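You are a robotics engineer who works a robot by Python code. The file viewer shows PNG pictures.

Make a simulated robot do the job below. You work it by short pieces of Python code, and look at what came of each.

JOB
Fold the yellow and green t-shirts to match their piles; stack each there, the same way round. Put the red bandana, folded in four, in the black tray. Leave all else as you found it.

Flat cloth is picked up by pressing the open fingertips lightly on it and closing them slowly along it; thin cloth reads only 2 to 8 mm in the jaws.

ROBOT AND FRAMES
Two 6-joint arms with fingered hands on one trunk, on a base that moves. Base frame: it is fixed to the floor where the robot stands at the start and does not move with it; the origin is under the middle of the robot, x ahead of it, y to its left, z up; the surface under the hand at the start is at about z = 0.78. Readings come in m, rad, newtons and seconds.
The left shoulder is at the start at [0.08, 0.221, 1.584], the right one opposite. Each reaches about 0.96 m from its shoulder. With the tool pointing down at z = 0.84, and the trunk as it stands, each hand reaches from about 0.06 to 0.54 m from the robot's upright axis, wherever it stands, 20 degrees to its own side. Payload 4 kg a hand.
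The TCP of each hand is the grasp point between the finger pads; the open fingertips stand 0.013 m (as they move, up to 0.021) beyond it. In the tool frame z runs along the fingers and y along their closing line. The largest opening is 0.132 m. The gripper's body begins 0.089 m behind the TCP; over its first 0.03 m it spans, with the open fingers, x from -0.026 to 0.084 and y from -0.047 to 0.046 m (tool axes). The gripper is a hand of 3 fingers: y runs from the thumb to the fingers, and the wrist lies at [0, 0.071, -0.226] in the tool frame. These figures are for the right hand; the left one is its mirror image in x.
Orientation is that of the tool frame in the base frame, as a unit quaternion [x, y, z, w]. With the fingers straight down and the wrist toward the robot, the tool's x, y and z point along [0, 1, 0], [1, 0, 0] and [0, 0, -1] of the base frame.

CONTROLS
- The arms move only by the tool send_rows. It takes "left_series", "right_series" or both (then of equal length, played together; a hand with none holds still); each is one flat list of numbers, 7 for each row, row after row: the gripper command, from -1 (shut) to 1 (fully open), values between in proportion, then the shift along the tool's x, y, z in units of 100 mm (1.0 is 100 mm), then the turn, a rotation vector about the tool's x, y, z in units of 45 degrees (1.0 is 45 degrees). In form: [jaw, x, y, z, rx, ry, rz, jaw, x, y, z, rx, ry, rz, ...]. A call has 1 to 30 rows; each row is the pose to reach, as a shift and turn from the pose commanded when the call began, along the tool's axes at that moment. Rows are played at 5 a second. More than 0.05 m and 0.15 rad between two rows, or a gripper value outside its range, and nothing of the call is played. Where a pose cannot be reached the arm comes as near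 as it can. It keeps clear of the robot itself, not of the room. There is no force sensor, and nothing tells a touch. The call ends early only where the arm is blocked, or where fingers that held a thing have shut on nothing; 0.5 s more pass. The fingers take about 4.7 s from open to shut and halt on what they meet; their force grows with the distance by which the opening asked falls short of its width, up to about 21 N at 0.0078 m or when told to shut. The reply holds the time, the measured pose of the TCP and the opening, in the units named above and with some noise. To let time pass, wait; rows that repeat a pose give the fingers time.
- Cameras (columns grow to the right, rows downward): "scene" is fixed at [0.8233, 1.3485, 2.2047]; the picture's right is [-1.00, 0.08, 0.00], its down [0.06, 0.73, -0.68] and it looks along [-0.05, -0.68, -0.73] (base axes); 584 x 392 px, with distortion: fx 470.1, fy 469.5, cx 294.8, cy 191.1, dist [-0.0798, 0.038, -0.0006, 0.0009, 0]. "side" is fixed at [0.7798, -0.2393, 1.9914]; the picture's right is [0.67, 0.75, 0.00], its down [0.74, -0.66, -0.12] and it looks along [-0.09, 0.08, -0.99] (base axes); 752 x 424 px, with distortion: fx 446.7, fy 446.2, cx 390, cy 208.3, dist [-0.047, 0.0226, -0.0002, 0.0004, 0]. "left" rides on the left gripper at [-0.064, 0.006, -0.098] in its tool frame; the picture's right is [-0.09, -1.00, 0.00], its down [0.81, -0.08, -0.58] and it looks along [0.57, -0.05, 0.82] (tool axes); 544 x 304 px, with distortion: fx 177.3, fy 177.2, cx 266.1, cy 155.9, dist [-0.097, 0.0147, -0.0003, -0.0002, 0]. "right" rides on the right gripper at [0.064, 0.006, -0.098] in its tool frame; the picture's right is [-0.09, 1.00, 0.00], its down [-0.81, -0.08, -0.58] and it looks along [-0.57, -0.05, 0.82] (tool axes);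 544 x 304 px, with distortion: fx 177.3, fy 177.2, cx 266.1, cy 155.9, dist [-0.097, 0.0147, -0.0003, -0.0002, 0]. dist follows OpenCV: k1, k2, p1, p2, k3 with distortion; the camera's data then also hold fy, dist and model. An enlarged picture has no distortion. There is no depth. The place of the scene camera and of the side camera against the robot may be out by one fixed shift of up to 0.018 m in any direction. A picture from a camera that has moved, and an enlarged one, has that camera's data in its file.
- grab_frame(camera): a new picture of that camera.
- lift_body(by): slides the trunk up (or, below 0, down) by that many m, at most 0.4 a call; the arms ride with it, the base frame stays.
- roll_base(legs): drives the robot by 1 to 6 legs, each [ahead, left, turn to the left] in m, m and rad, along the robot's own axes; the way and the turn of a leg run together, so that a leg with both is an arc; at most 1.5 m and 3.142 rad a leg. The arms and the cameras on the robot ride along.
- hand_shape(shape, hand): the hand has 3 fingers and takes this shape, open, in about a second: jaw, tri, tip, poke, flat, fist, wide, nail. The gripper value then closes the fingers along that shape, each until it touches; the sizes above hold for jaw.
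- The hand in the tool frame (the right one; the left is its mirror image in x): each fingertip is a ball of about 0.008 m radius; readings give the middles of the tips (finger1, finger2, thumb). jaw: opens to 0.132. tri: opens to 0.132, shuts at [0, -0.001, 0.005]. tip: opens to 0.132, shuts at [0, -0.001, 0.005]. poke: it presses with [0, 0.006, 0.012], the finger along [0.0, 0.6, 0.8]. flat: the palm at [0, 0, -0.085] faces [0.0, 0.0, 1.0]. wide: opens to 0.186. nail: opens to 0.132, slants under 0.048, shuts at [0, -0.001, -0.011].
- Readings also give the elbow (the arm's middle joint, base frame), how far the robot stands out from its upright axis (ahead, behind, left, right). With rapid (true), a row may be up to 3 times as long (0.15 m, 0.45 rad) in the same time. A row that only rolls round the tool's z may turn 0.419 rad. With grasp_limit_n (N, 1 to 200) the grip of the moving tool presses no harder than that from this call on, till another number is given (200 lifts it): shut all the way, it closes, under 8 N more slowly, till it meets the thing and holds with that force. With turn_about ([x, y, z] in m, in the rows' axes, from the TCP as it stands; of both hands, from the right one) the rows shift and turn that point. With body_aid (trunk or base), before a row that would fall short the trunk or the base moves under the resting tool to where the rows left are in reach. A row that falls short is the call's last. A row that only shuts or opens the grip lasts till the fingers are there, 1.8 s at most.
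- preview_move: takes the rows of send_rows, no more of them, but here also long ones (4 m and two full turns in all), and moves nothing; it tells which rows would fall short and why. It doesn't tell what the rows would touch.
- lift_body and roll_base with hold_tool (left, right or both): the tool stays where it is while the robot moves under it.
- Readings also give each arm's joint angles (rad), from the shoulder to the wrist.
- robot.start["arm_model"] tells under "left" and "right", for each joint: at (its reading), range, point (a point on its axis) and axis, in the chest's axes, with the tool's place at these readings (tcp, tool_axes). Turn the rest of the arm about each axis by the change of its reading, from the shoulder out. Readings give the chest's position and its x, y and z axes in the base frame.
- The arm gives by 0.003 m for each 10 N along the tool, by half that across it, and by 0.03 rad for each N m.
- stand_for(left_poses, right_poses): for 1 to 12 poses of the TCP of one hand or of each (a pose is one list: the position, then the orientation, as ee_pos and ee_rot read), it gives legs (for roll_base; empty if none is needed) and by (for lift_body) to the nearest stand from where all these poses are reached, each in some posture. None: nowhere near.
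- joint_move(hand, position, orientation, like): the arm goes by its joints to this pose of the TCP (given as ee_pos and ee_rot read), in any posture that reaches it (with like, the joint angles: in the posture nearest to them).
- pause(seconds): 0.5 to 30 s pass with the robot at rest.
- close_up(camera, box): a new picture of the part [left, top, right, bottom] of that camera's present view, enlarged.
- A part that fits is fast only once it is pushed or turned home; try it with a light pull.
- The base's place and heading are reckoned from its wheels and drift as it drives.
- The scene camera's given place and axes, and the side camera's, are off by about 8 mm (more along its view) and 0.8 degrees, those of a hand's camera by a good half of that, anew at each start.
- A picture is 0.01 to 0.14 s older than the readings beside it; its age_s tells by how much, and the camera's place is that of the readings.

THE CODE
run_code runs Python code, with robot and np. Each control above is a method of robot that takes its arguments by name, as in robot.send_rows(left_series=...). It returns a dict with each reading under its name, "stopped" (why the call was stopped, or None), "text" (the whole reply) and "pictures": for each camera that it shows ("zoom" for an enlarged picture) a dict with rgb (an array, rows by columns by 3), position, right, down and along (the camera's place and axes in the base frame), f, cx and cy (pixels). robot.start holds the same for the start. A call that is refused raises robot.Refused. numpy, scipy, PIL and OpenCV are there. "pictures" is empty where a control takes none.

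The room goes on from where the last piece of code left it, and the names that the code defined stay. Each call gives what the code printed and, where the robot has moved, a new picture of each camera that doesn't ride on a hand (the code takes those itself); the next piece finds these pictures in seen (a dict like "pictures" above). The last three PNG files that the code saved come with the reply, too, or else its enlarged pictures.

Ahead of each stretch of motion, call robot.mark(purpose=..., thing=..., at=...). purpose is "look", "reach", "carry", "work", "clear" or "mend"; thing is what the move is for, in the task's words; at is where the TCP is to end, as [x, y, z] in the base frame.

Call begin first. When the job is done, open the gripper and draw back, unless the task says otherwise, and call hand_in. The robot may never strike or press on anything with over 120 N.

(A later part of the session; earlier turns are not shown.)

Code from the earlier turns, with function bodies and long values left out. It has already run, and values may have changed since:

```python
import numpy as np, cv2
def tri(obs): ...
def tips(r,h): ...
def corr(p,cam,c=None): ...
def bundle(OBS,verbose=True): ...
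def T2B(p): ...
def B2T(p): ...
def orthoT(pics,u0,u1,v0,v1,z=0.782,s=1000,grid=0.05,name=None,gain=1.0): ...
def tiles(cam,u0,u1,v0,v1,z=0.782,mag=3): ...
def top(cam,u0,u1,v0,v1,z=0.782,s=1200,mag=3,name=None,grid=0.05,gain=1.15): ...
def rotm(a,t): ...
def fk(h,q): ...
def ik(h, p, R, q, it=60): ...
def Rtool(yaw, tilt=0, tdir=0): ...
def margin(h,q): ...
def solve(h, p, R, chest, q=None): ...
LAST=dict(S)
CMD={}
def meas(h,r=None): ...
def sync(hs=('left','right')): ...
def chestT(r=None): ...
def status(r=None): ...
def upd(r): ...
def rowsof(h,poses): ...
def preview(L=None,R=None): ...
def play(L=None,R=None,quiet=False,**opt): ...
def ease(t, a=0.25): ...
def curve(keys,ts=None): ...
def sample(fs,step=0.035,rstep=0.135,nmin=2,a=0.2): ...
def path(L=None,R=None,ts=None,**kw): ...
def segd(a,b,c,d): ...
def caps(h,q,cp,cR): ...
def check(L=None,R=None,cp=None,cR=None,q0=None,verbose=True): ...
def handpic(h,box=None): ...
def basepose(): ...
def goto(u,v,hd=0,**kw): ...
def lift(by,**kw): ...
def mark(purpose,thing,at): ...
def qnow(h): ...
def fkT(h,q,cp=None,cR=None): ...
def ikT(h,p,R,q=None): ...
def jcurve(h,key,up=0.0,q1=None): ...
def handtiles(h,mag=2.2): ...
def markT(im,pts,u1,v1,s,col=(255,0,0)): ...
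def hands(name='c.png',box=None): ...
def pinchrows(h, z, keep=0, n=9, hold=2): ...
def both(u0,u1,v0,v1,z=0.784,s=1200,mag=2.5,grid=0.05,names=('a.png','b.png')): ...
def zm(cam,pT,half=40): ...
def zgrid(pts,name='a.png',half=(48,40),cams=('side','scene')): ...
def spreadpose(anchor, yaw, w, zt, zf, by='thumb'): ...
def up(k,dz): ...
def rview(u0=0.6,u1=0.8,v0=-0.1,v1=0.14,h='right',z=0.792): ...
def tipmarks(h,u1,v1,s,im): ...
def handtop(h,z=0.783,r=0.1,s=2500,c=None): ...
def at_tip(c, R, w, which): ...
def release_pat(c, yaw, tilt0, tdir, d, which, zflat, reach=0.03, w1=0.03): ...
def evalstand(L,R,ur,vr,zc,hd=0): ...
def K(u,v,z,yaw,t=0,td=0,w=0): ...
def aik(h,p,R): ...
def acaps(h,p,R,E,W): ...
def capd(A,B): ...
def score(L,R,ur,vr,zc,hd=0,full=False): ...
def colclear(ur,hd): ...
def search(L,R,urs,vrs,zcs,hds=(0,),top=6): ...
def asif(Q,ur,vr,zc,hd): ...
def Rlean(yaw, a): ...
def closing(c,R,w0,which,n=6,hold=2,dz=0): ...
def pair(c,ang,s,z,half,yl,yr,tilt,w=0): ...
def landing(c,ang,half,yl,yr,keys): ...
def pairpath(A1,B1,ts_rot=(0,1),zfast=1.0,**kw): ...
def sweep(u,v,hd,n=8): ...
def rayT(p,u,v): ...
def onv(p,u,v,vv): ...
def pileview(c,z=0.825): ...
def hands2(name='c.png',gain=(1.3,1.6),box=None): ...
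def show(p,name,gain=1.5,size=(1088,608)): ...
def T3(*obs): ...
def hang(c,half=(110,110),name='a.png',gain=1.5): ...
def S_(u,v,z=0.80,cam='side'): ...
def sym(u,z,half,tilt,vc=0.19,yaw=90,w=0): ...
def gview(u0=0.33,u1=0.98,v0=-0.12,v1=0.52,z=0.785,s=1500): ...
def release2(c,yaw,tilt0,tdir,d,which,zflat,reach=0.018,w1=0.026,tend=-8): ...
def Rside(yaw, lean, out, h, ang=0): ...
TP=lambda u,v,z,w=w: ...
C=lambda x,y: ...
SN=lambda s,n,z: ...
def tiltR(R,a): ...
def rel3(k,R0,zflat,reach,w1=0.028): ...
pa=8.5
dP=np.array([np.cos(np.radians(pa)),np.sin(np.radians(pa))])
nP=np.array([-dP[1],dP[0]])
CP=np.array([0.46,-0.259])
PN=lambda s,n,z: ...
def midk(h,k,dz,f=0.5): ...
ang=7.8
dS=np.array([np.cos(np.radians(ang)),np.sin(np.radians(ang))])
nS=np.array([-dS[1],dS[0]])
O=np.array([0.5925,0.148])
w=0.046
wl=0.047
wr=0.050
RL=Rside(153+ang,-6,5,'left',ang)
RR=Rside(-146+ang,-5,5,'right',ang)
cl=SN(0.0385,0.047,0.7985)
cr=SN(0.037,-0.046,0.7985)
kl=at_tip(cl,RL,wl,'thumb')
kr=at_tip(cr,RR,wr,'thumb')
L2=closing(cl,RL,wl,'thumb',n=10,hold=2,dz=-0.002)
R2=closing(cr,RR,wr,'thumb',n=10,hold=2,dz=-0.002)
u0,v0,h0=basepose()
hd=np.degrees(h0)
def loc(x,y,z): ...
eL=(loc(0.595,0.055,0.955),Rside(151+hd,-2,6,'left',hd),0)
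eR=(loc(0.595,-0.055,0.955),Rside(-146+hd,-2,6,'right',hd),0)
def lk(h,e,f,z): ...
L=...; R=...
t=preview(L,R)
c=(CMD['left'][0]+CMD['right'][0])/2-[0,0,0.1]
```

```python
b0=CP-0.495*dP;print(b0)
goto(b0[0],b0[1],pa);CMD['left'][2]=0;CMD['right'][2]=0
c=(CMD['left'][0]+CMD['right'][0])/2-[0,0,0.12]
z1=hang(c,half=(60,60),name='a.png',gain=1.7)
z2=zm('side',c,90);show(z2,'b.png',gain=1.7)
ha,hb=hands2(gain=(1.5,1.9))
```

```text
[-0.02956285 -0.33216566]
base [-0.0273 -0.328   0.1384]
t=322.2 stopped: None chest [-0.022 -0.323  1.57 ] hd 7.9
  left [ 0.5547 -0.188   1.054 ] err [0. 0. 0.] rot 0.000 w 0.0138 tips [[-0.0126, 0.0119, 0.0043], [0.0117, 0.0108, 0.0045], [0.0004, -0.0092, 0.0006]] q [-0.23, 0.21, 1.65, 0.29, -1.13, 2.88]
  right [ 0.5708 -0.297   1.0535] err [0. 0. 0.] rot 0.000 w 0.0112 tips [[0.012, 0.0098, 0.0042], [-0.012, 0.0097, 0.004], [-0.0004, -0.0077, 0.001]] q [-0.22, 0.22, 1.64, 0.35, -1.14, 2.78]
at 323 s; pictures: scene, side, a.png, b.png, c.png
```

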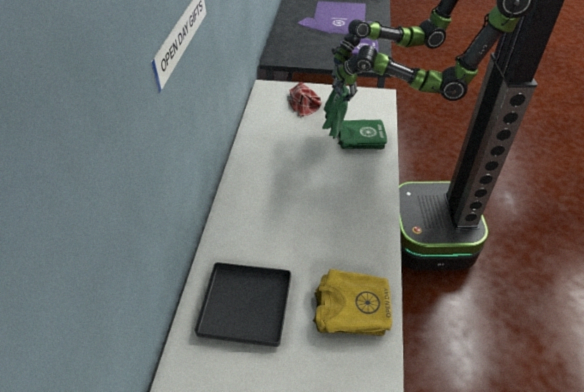

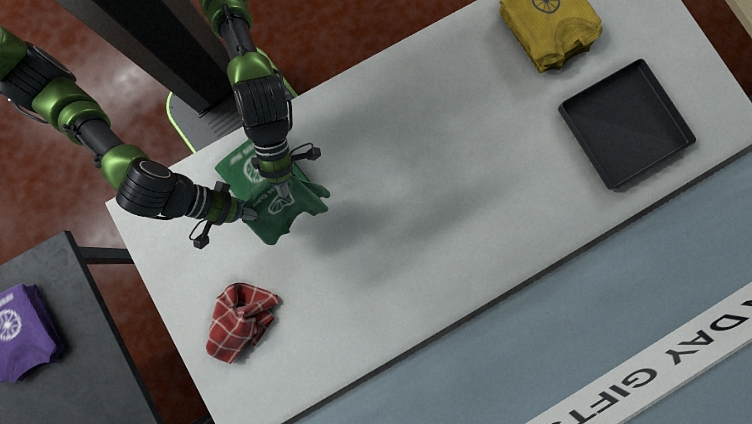

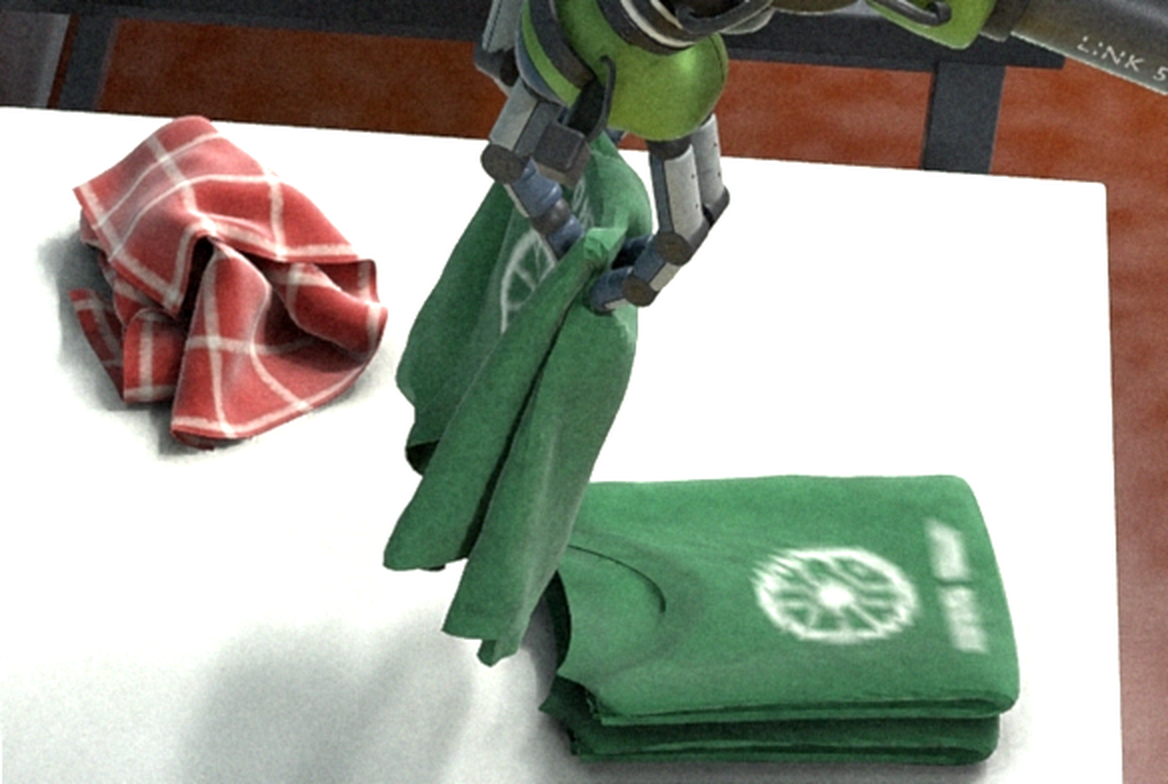

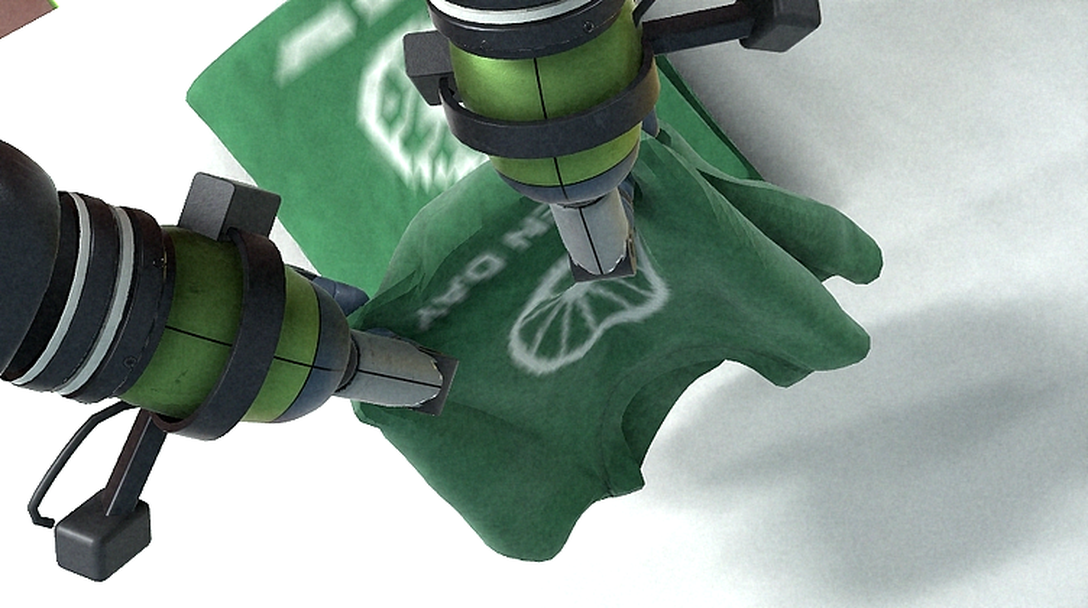

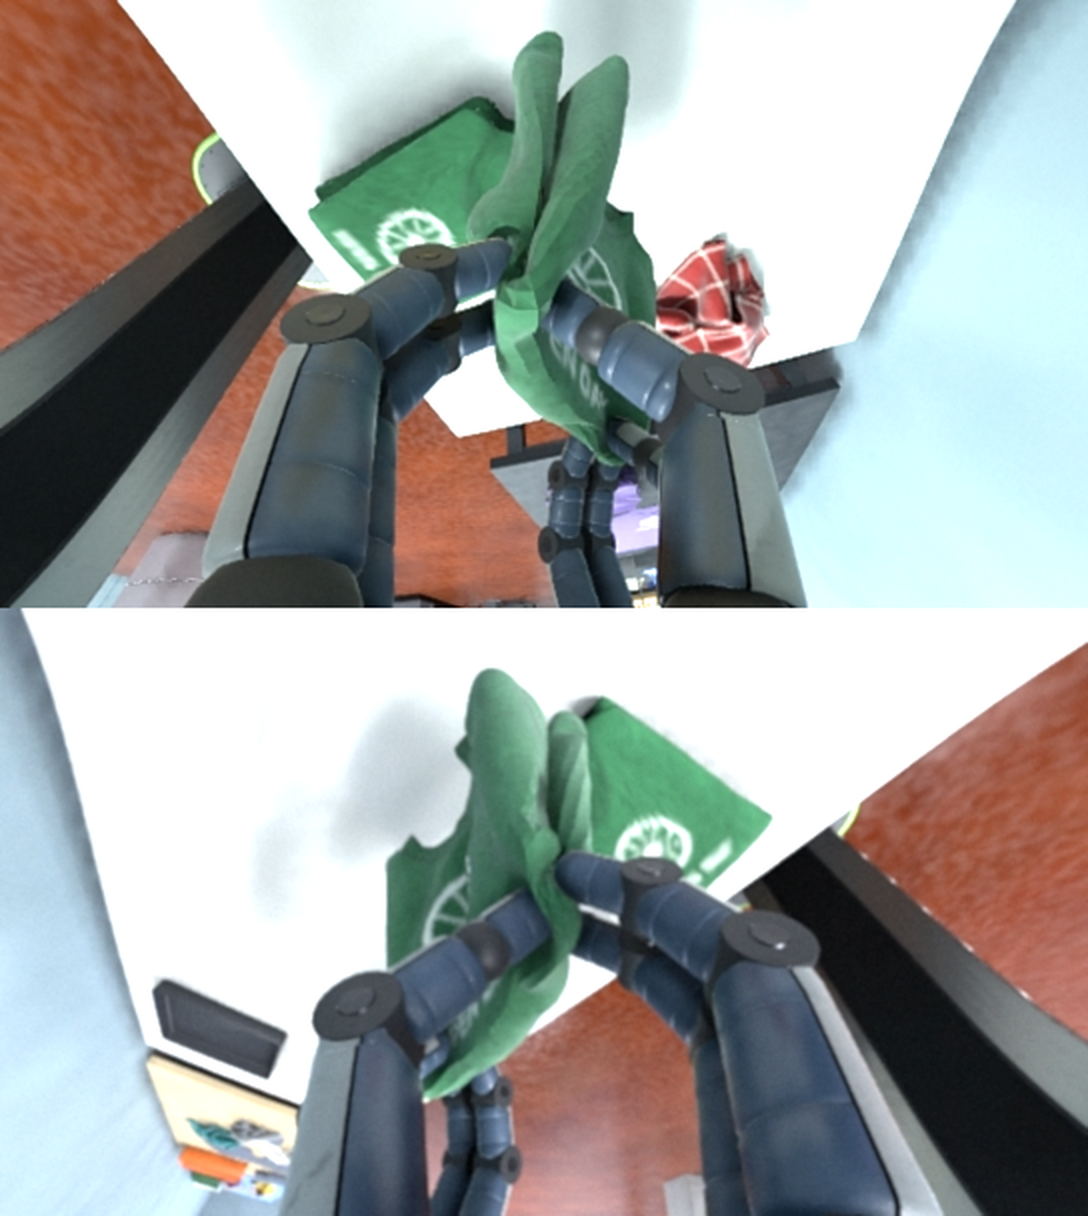

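```python
A=lambda x,y:(z1,x*z1['rgb'].shape[1]/1168,y*z1['rgb'].shape[0]/784)
B=lambda x,y:(z2,x*z2['rgb'].shape[1]/1088,y*z2['rgb'].shape[0]/608)
HL=lambda x,y:(ha,x/2,y/2);HR=lambda x,y:(hb,x/2,(y-608)/2)
def pn(r): p=r[0];return np.round([(p[:2]-CP)@dP,(p[:2]-CP)@nP,p[2]],4),r[1]
print('L shoulder',pn(T3(A(390,562),B(866,345))),pn(T3(B(866,345),HL(620,57))))
print('L hem',pn(T3(A(447,630),B(878,270))),pn(T3(B(878,270),HL(553,33))))
print('R shoulder',pn(T3(A(398,380),B(535,560))),pn(T3(B(535,560),HR(492,670))))
print('R neck',pn(T3(A(412,465),B(640,487))),pn(T3(B(640,487),HR(456,748))))
print('L neck',pn(T3(B(785,385),HR(410,835))))
def onz(o,z): oo,d=rayT(*o);p=oo+d*(z-oo[2])/d[2];return np.round([(p[:2]-CP)@dP,(p[:2]-CP)@nP],4)
print('pile fold L (left cam)',onz(HL(309,211),0.815),'fold R (right cam)',onz(HR(772,818),0.815),'side',onz(B(187,97),0.815))
print('pile shoulder L',onz(HL(470,108),0.815),'R',onz(HR(605,698),0.815))
print('wheel: left cam',onz(HL(414,243),0.82),'right',onz(HR(656,848),0.82),'scene',onz(A(838,596),0.82))
print('TCPs',[np.round([(meas(h)[0][:2]-CP)@dP,(meas(h)[0][:2]-CP)@nP],4) for h in('left','right')])
print('R hem (right cam)',[onz(HR(570,712),z) for z in(0.87,0.88)])
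print('left thumb knuckle check', tips(LAST,'left'))
```

```text
L shoulder (array([0.195 , 0.0907, 0.9088]), [0.0022, 0.0022]) (array([0.1892, 0.0847, 0.8991]), [0.0059, 0.0059])
L hem (array([0.1694, 0.1133, 0.8871]), [0.0023, 0.0023]) (array([0.1603, 0.1081, 0.8554]), [0.0047, 0.0047])
R shoulder (array([ 0.1798, -0.0727,  0.8899]), [0.0039, 0.0039]) (array([ 0.1673, -0.0811,  0.8439]), [0.0005, 0.0005])
R neck (array([ 0.1779, -0.0221,  0.8768]), [0.0015, 0.0015]) (array([ 0.1711, -0.0231,  0.8598]), [0.0028, 0.0028])
L neck (array([0.1787, 0.0536, 0.8839]), [0.0025, 0.0025])
pile fold L (left cam) [-0.1071  0.0716] fold R (right cam) [-0.1179 -0.0988] side [-0.1028 -0.085 ]
pile shoulder L [0.0799 0.0801] R [ 0.0807 -0.1021]
wheel: left cam [-0.0342 -0.004 ] right [-0.0398 -0.0157] scene [-0.0272  0.0111]
TCPs [array([0.1042, 0.0562]), array([ 0.104, -0.054])]
R hem (right cam) [array([ 0.1048, -0.0866]), array([ 0.1057, -0.088 ])]
left thumb knuckle check [[ 0.5004783  -0.28283912  1.04751533]
 [ 0.48814238 -0.30368254  1.0497774 ]
 [ 0.51099957 -0.30457327  1.05421084]]
at 323 s; pictures: none, as the robot has not moved
```

```python
pq=7.3;nQ=np.array([-np.sin(np.radians(pq)),np.cos(np.radians(pq))])
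def pair(s,n,z,ln):
    m=PN(s,n,z);return (m+np.r_[nQ*0.055,0],Rside(151+pq,ln,6,'left',pq),0),(m-np.r_[nQ*0.055,0],Rside(-146+pq,ln,6,'right',pq),0)
ks=[pair(*k) for k in[(0.088,-0.012,1.024,-2),(0.058,-0.014,0.994,-2),(0.012,-0.014,0.958,-2),(-0.036,-0.013,0.915,-3),(-0.068,-0.013,0.876,-4),(-0.079,-0.013,0.853,-5)]]
L,R=path(L=[k[0] for k in ks],R=[k[1] for k in ks],step=0.02)
check(L,R);t=preview(L,R);print(t[:30]);assert 'every row' in t
play(L,R)
hands2(gain=(1.5,1.9))
gview(0.30,0.64,-0.42,-0.08,0.83,2400)
```

```text
n 19 {'left': 'err 0.0002 marg 0.08@(14, 5) dq 0.05', 'right': 'err 0.0002 marg 0.23@(0, 5) dq 0.05'} arms 0.033 zmin 0.931 umax 0.629
every row is in reach
left fin
t=328.1 stopped: None chest [-0.025 -0.327  1.57 ] hd 7.9
  left [ 0.3756 -0.2309  0.8534] err [-1.2 -2.   0.4] rot 0.006 w 0.0138 tips [[-0.0126, 0.0119, 0.0043], [0.0117, 0.0108, 0.0045], [0.0004, -0.0092, 0.0006]] q [-0.42, -0.21, 1.51, 0.29, -0.48, 2.88]
  right [ 0.3894 -0.3398  0.8532] err [-1.4 -1.7  0.2] rot 0.001 w 0.0112 tips [[0.0121, 0.009, 0.0038], [-0.012, 0.0097, 0.004], [-0.0004, -0.0077, 0.001]] q [-0.3, -0.24, 1.53, 0.54, -0.54, 2.54]
at 328 s; pictures: scene, side, c.png, a.png, b.png
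```

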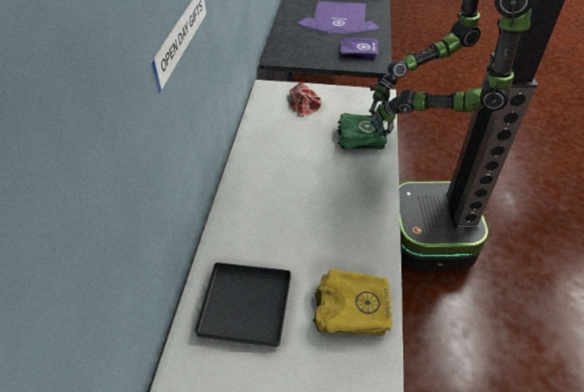

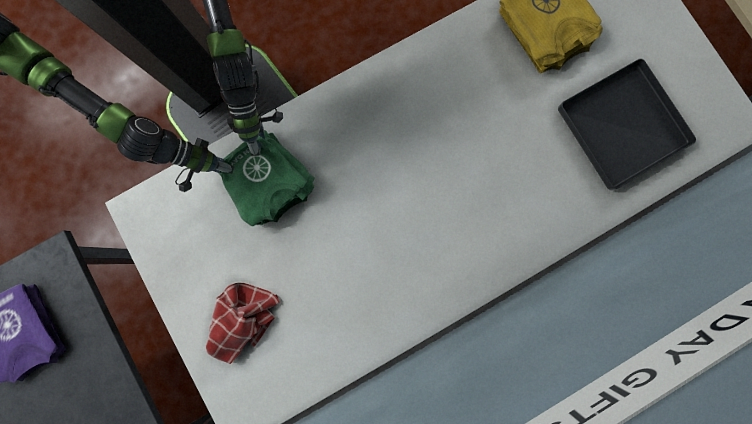

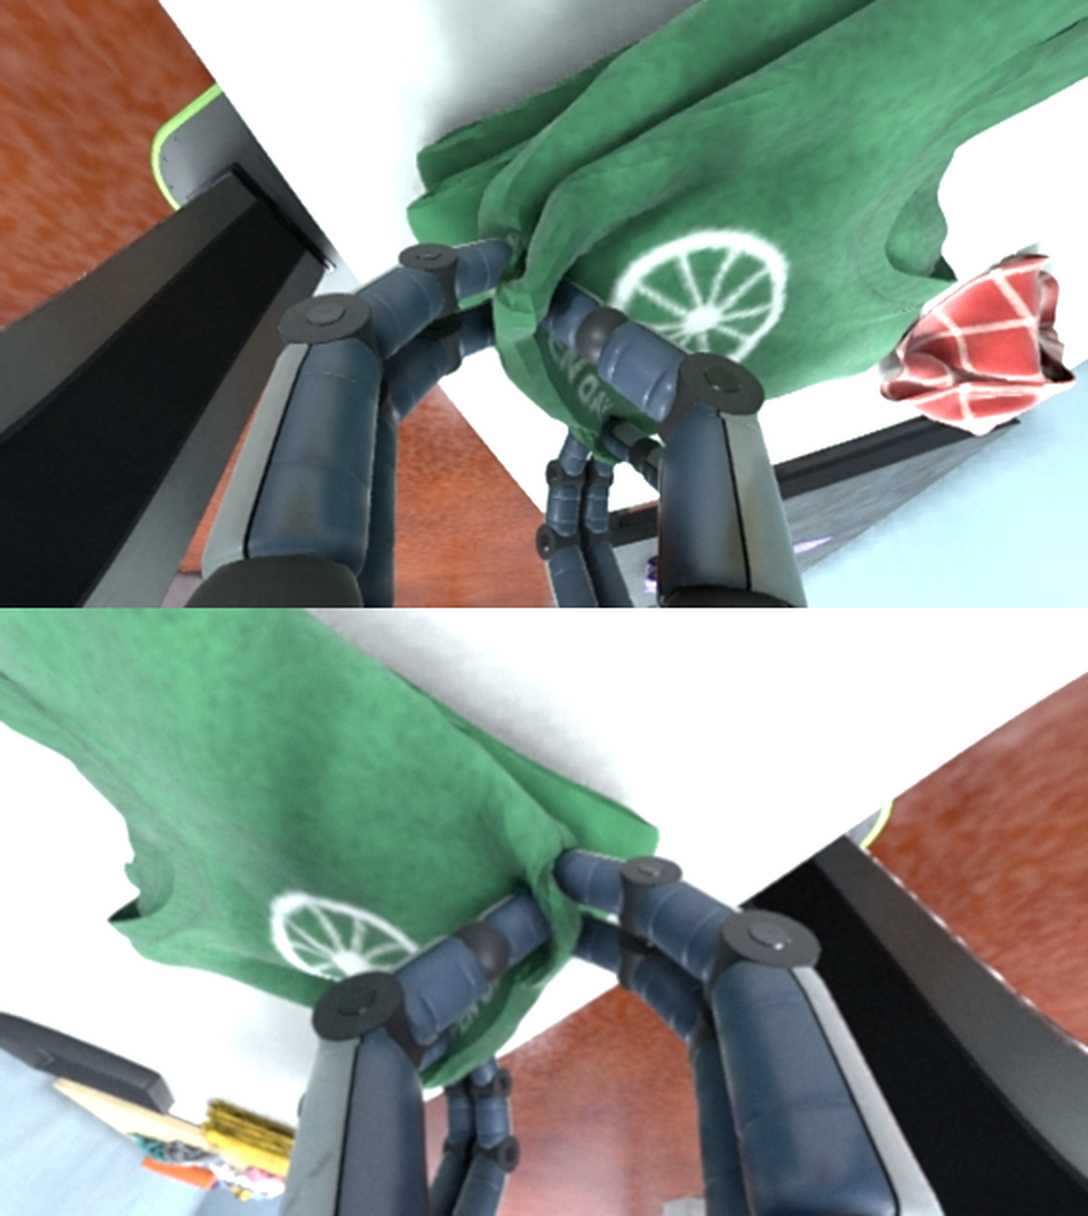

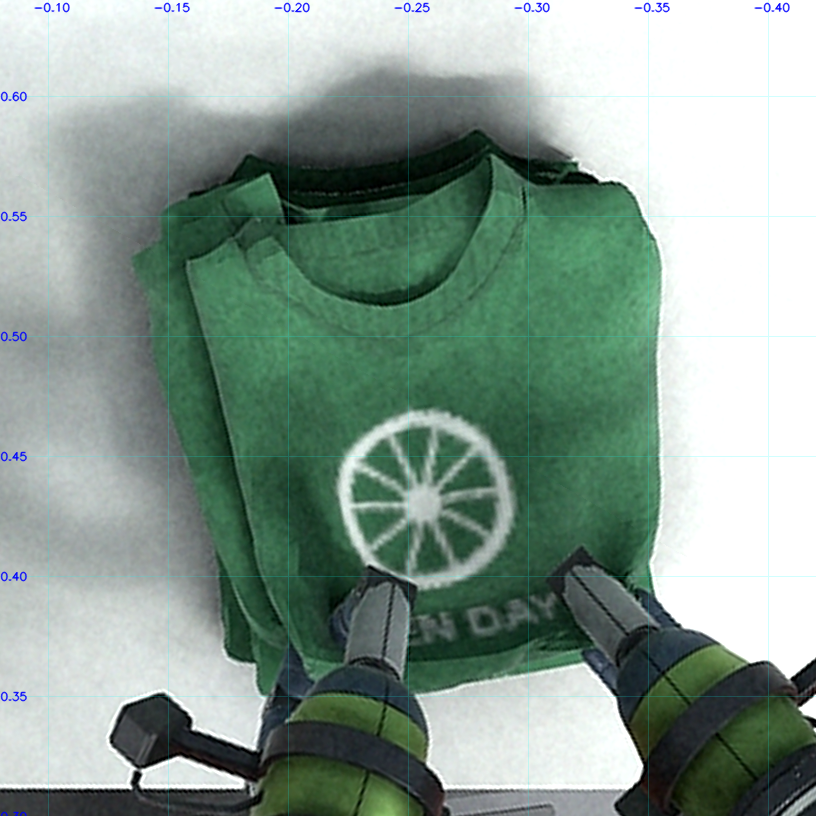

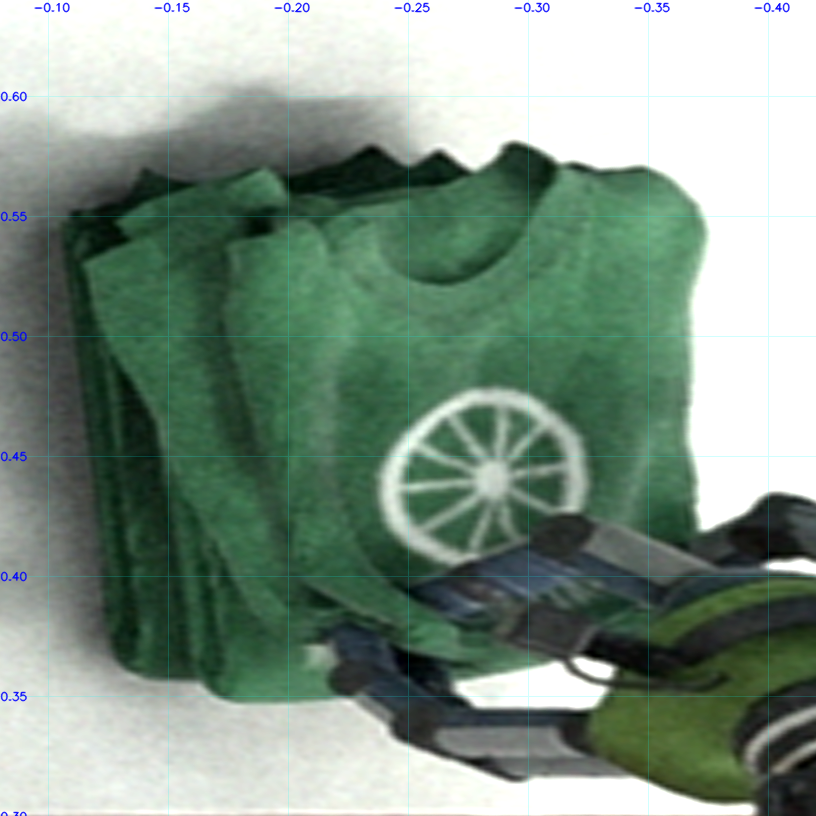

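```python
kl,kr=pair(-0.079,-0.013,0.838,-6)
L,R=path(L=[kl],R=[kr],step=0.005,nmin=3)
def rel4(k,zflat,reach,w1=0.036):
    R_=k[1];c=k[0]+R_@[0,-0.0125,0.0036];out=[];d=R_[:,1].copy();d[2]=0;d/=np.linalg.norm(d);print(c.round(4))
    for i in range(1,7): out.append(at_tip(c,R_,0.008+(w1-0.008)*i/6,'thumb'))
    z0=c[2]-zflat;c2=np.r_[c[:2],zflat]
    for s,dz in[(0.05,z0+0.007),(0.3,z0+0.013),(0.6,z0+0.013),(0.9,z0+0.008),(1,0.004),(1,-0.001),(1,-0.001),(1,0.014),(0.8,0.035)]:
        out.append(at_tip(c2+d*s*reach+[0,0,dz],R_,w1,'thumb'))
    return out
L2=rel4(kl,0.836,0.022);R2=rel4(kr,0.836,0.022)
check(L+L2,R+R2);t=preview(L+L2,R+R2);print(t[:30]);assert 'every row' in t
play(L,R)
mark('clear','folded green t-shirt',L2[-1][0])
play(L2,R2)
hands2(gain=(1.5,1.9))
gview(0.30,0.64,-0.42,-0.08,0.83,2400)
```

```text
[ 0.3887 -0.2339  0.8364]
[ 0.4004 -0.3294  0.8365]
n 19 {'left': 'err 0.0002 marg 0.14@(0, 5) dq 0.07', 'right': 'err 0.0002 marg 0.49@(0, 5) dq 0.08'} arms 0.041 zmin 0.912 umax 0.445
every row is in reach
left fin
t=329.1 stopped: None chest [-0.026 -0.327  1.57 ] hd 7.9
  left [ 0.376  -0.2308  0.8401] err [-0.8 -1.8  2.1] rot 0.004 w 0.0138 tips [[-0.0126, 0.0119, 0.0043], [0.0117, 0.0108, 0.0045], [0.0004, -0.0092, 0.0006]] q [-0.42, -0.2, 1.45, 0.34, -0.42, 2.83]
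  right [ 0.3899 -0.339   0.8405] err [-0.9 -1.   2.5] rot 0.002 w 0.0112 tips [[0.0121, 0.009, 0.0038], [-0.012, 0.0097, 0.004], [0.0003, -0.0069, -0.0008]] q [-0.3, -0.23, 1.47, 0.61, -0.49, 2.46]
t=332.8 stopped: None chest [-0.026 -0.328  1.57 ] hd 7.9
  left [ 0.346  -0.219   0.8707] err [-1.5 -1.2  0.2] rot 0.003 w 0.0366 tips [[-0.0113, 0.0257, 0.0053], [0.0115, 0.0259, 0.0045], [-0.0003, -0.0266, 0.0041]] q [-0.41, -0.32, 1.64, 0.31, -0.5, 2.86]
  right [ 0.3654 -0.36    0.8708] err [-1.5 -1.4  0.6] rot 0.003 w 0.0345 tips [[0.0124, 0.0276, 0.0064], [-0.0119, 0.0265, 0.0061], [-0.0008, -0.028, 0.004]] q [-0.26, -0.34, 1.66, 0.58, -0.57, 2.48]
at 333 s; pictures: scene, side, c.png, a.png, b.png
```

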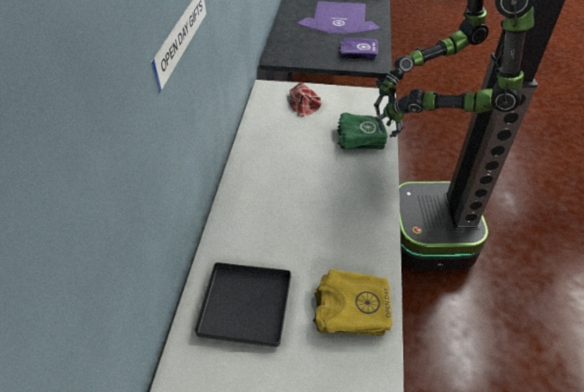

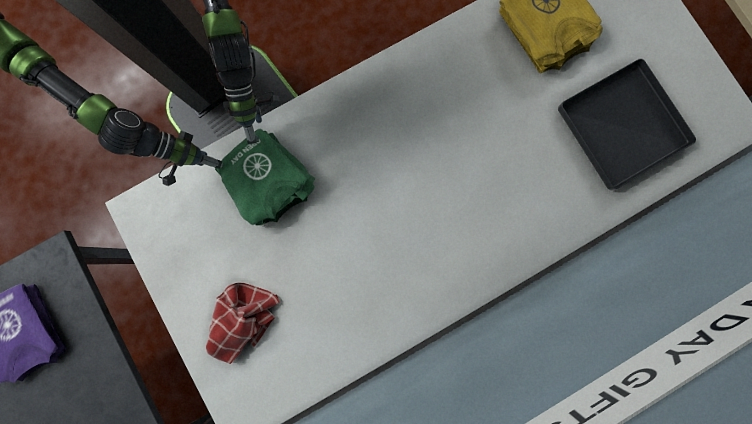

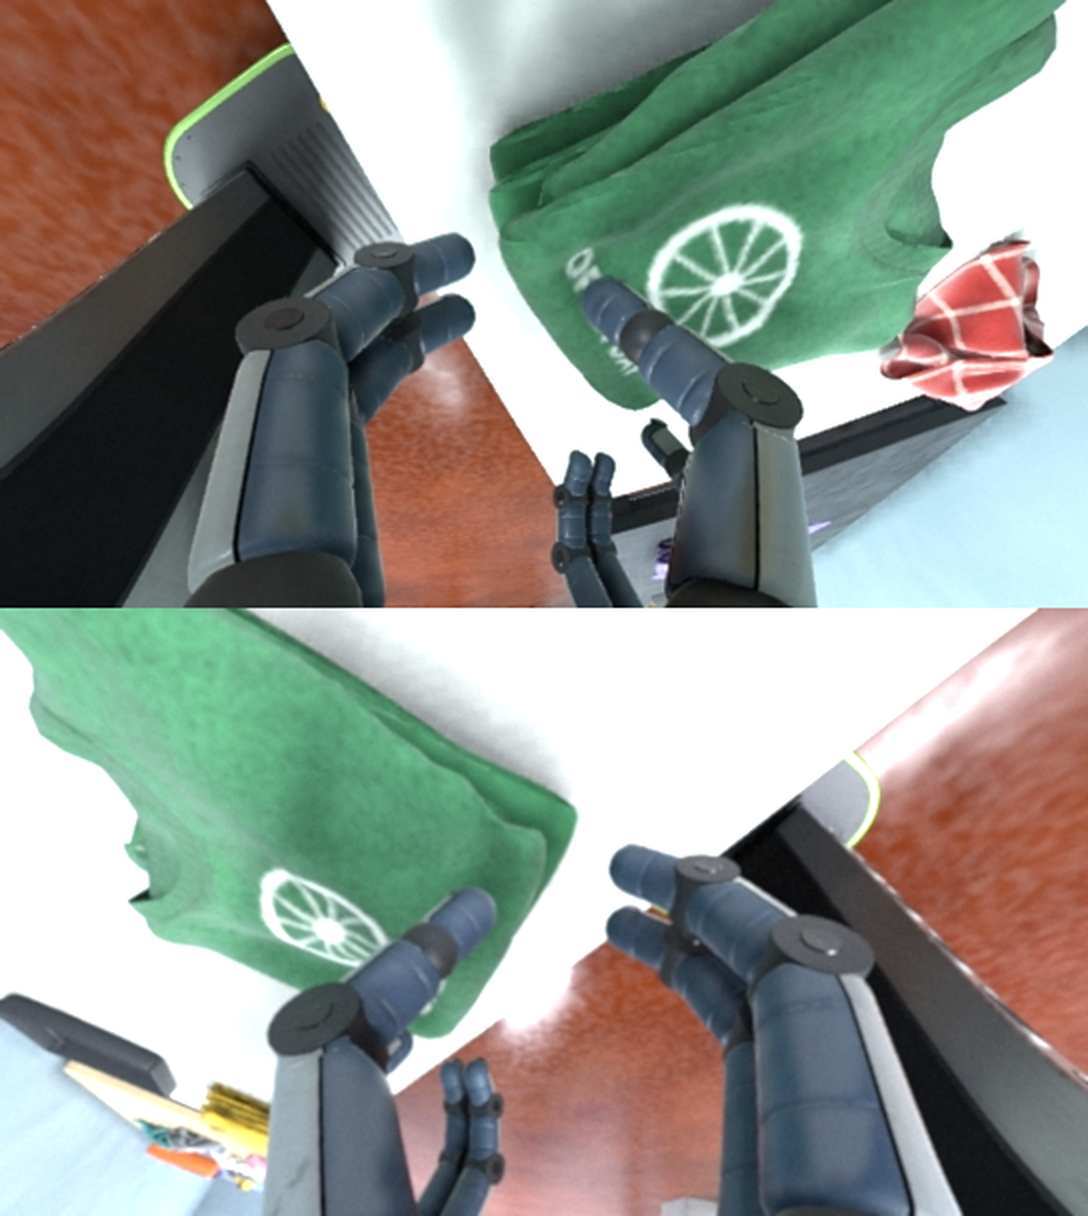

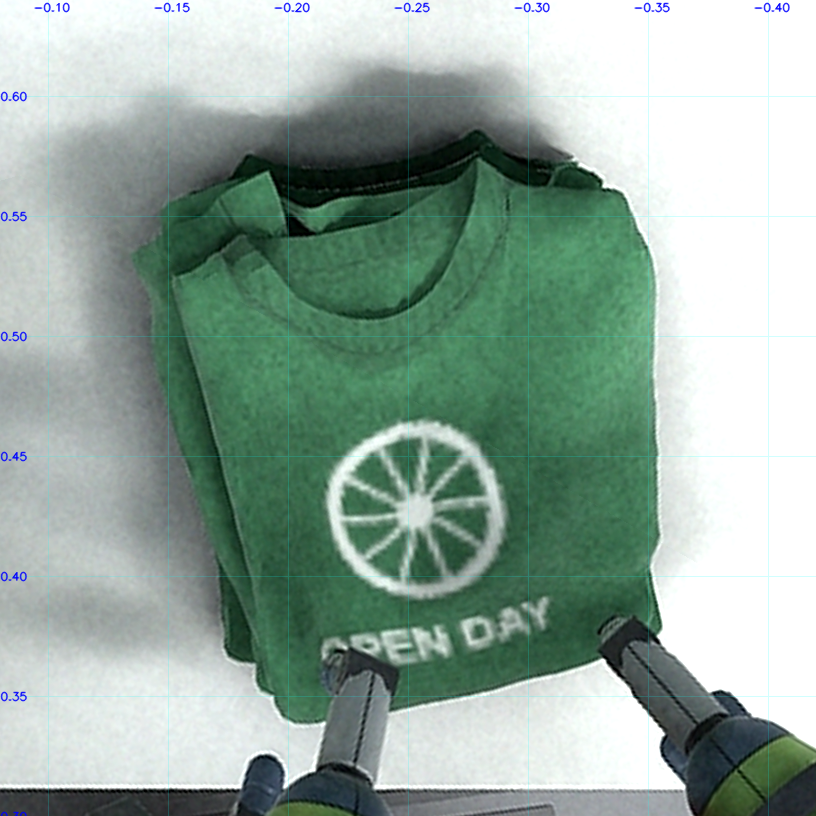

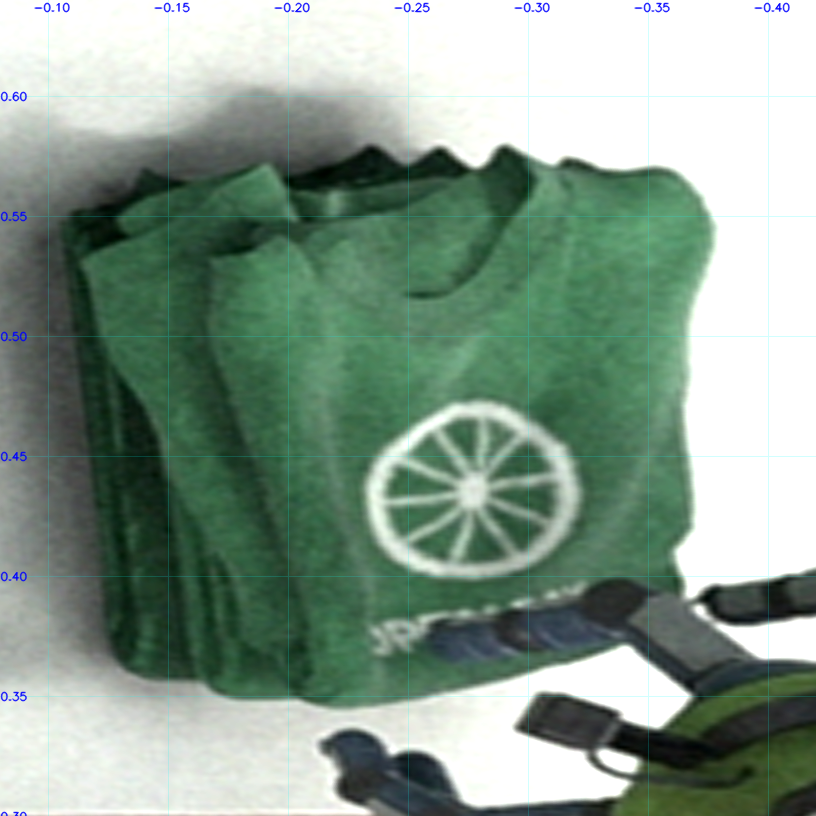

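```python
CMD['left'][2]=0.036;CMD['right'][2]=0.036
n0=-0.0115
SL=Rside(158+pa,0,10,'left',pa);SR=Rside(-158+pa,0,10,'right',pa)
def sq(s,h,z,w=0.004): return (PN(s,n0+h,z),SL,w),(PN(s,n0-h,z),SR,w)
s_=0.047
ks=[sq(-0.05,0.125,0.885,0.02),sq(0.025,0.142,0.865),sq(s_,0.14,0.836)]
L,R=path(L=[k[0] for k in ks],R=[k[1] for k in ks],step=0.03)
for h in np.arange(0.132,0.0919,-0.008):
    a,b=sq(s_,h,0.8345);L.append(a);R.append(b)
check(L,R);t=preview(L,R);print(t[:30]);assert 'every row' in t
mark('work','green t-shirt: square it up on its pile',L[-1][0])
play(L,R)
hands2(gain=(1.5,1.9))
gview(0.30,0.64,-0.42,-0.08,0.83,2400)
```

```text
n 17 {'left': 'err 0.0001 marg 0.16@(0, 5) dq 0.11', 'right': 'err 0.0001 marg 0.41@(5, 5) dq 0.12'} arms 0.083 zmin 0.912 umax 0.587
every row is in reach
left fin
t=336.8 stopped: None chest [-0.024 -0.327  1.57 ] hd 7.9
  left [ 0.4941 -0.1739  0.8361] err [-0.4 -1.4  1.6] rot 0.006 w 0.0046 tips [[-0.012, 0.0101, 0.0045], [0.0122, 0.0096, 0.0046], [-0.0003, -0.011, 0.004]] q [-0.19, 0.13, 1.11, 0.49, -0.54, 2.69]
  right [ 0.5206 -0.3555  0.8353] err [-1.2 -1.1  0.8] rot 0.004 w 0.0041 tips [[0.0122, 0.0088, 0.0057], [-0.0121, 0.0103, 0.0045], [0.0005, -0.0103, 0.0038]] q [-0.13, 0.13, 1.1, 0.57, -0.58, 2.56]
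at 338 s; pictures: scene, side, c.png, a.png, b.png
```

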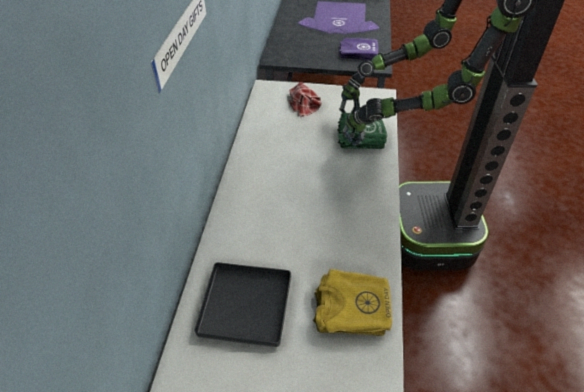

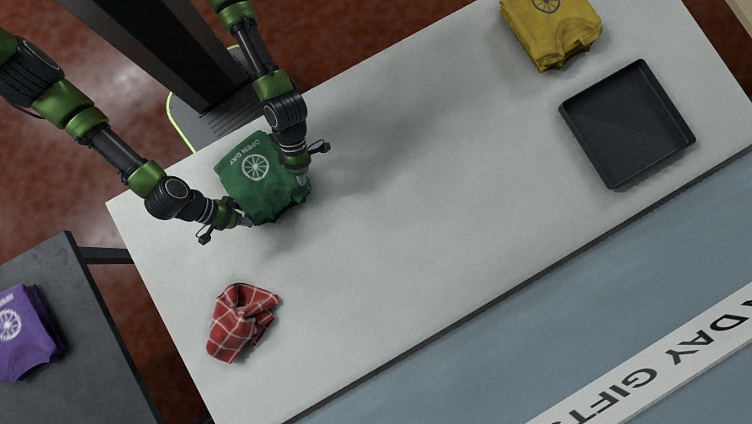

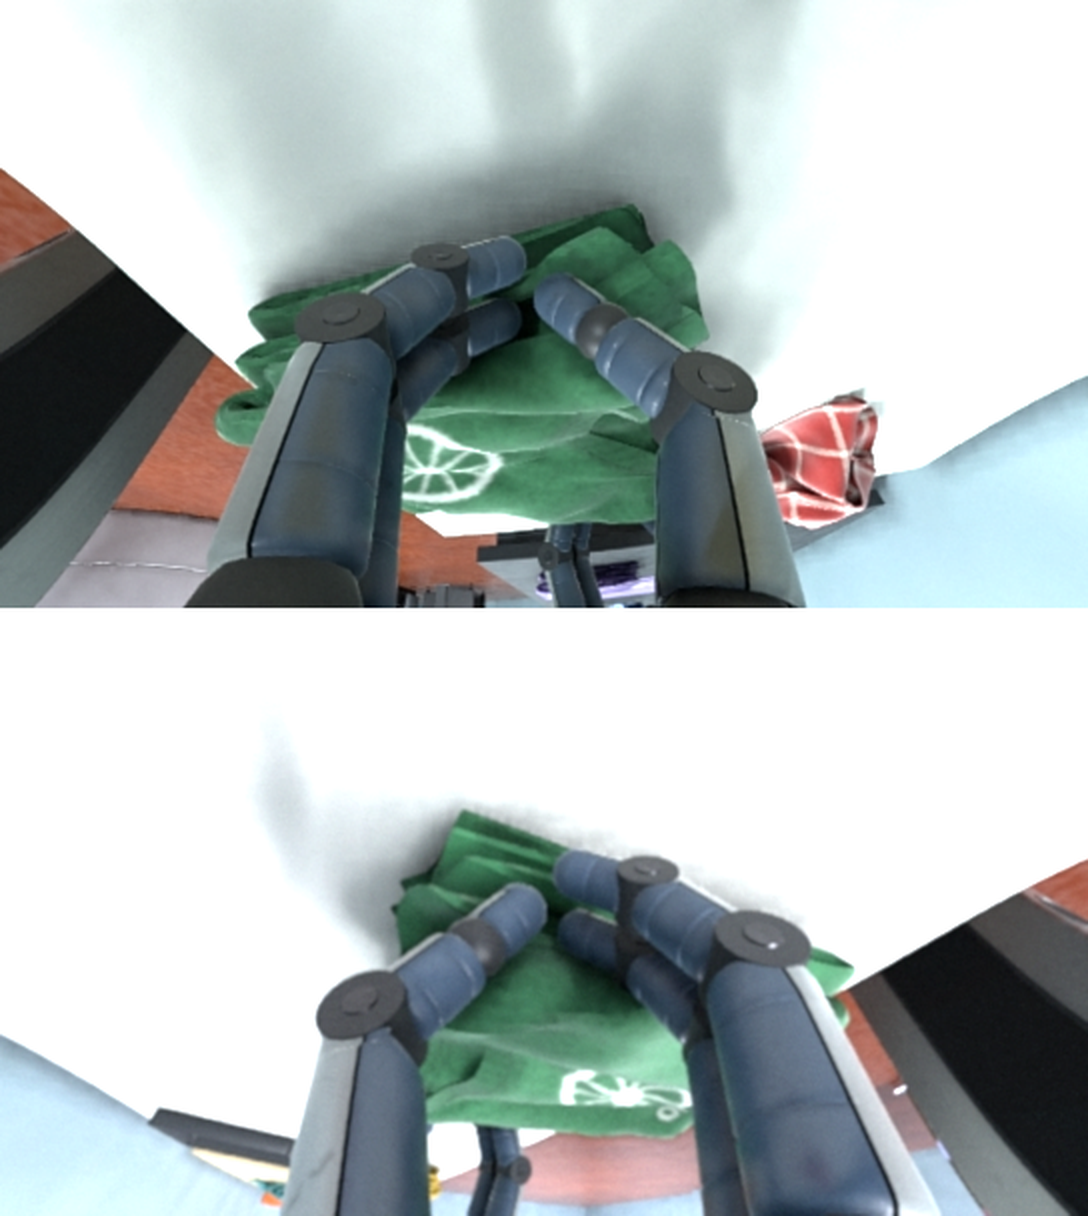

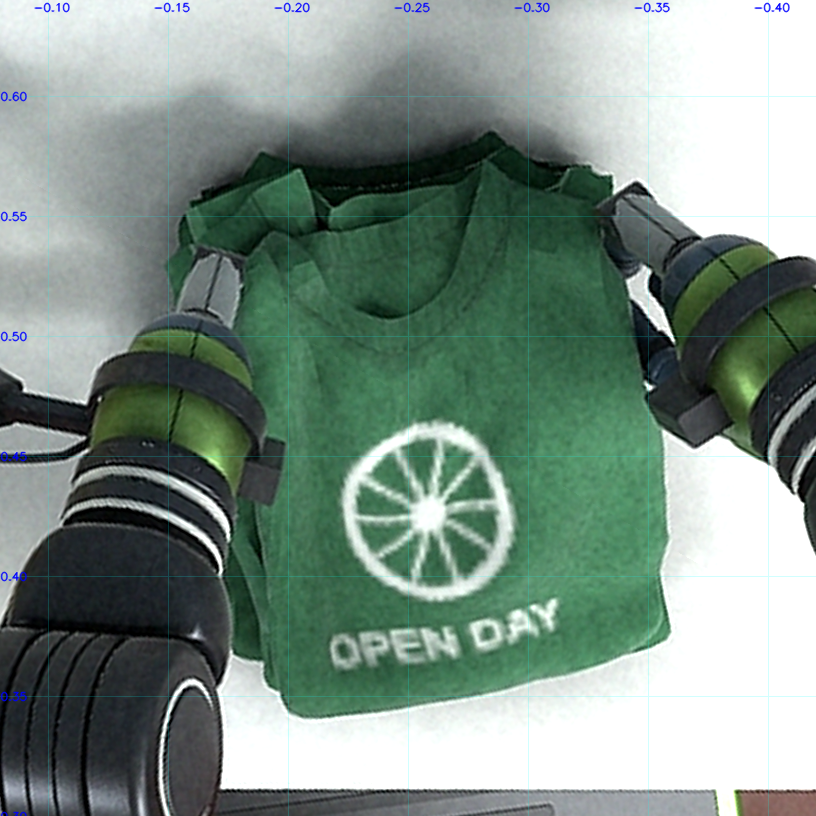

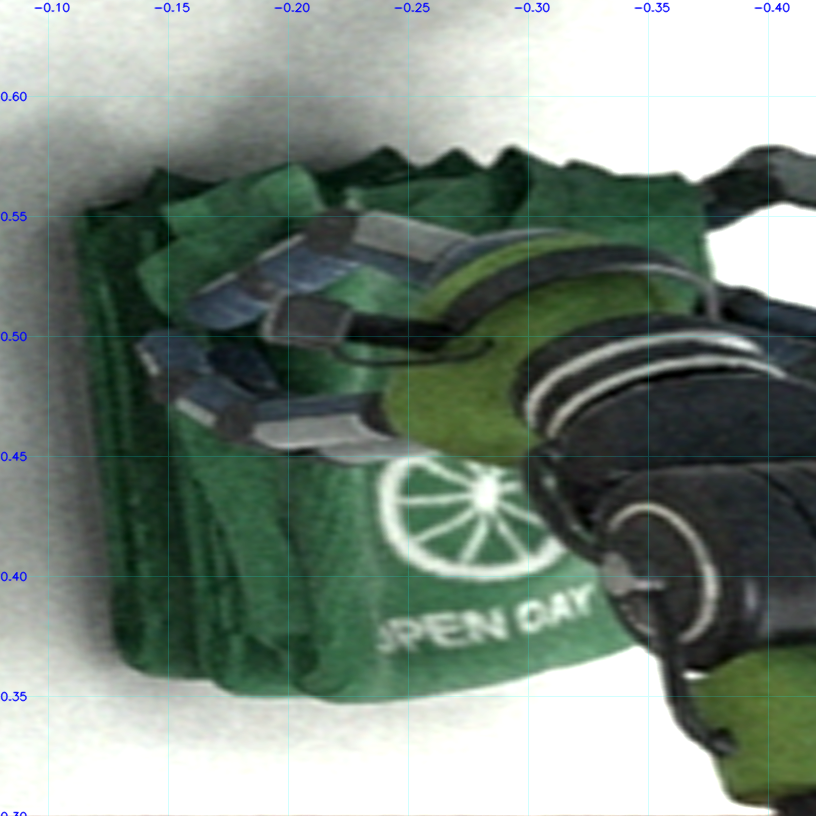

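```python
ks=[sq(s_,0.094,0.838),sq(s_,0.108,0.844),sq(s_,0.125,0.862),sq(s_-0.005,0.135,0.885)]
L,R=path(L=[k[0] for k in ks],R=[k[1] for k in ks],step=0.016)
mark('clear','green t-shirt',L[-1][0])
play(L,R)
hands2(gain=(1.5,1.9))
gview(0.30,0.64,-0.42,-0.08,0.83,2400)
```

```text
t=340.1 stopped: None chest [-0.024 -0.327  1.57 ] hd 7.9
  left [ 0.4825 -0.132   0.886 ] err [-0.8 -1.3  1. ] rot 0.008 w 0.0039 tips [[-0.012, 0.0101, 0.0045], [0.0122, 0.0096, 0.0046], [-0.0003, -0.011, 0.004]] q [-0.09, 0.04, 1.37, 0.48, -0.74, 2.66]
  right [ 0.5218 -0.3993  0.8848] err [-1.4 -1.6 -0.2] rot 0.005 w 0.0032 tips [[0.0122, 0.0088, 0.0057], [-0.0121, 0.0103, 0.0045], [0.0, -0.0107, 0.0036]] q [-0.02, 0.05, 1.35, 0.54, -0.78, 2.56]
at 340 s; pictures: scene, side, c.png, a.png, b.png
```

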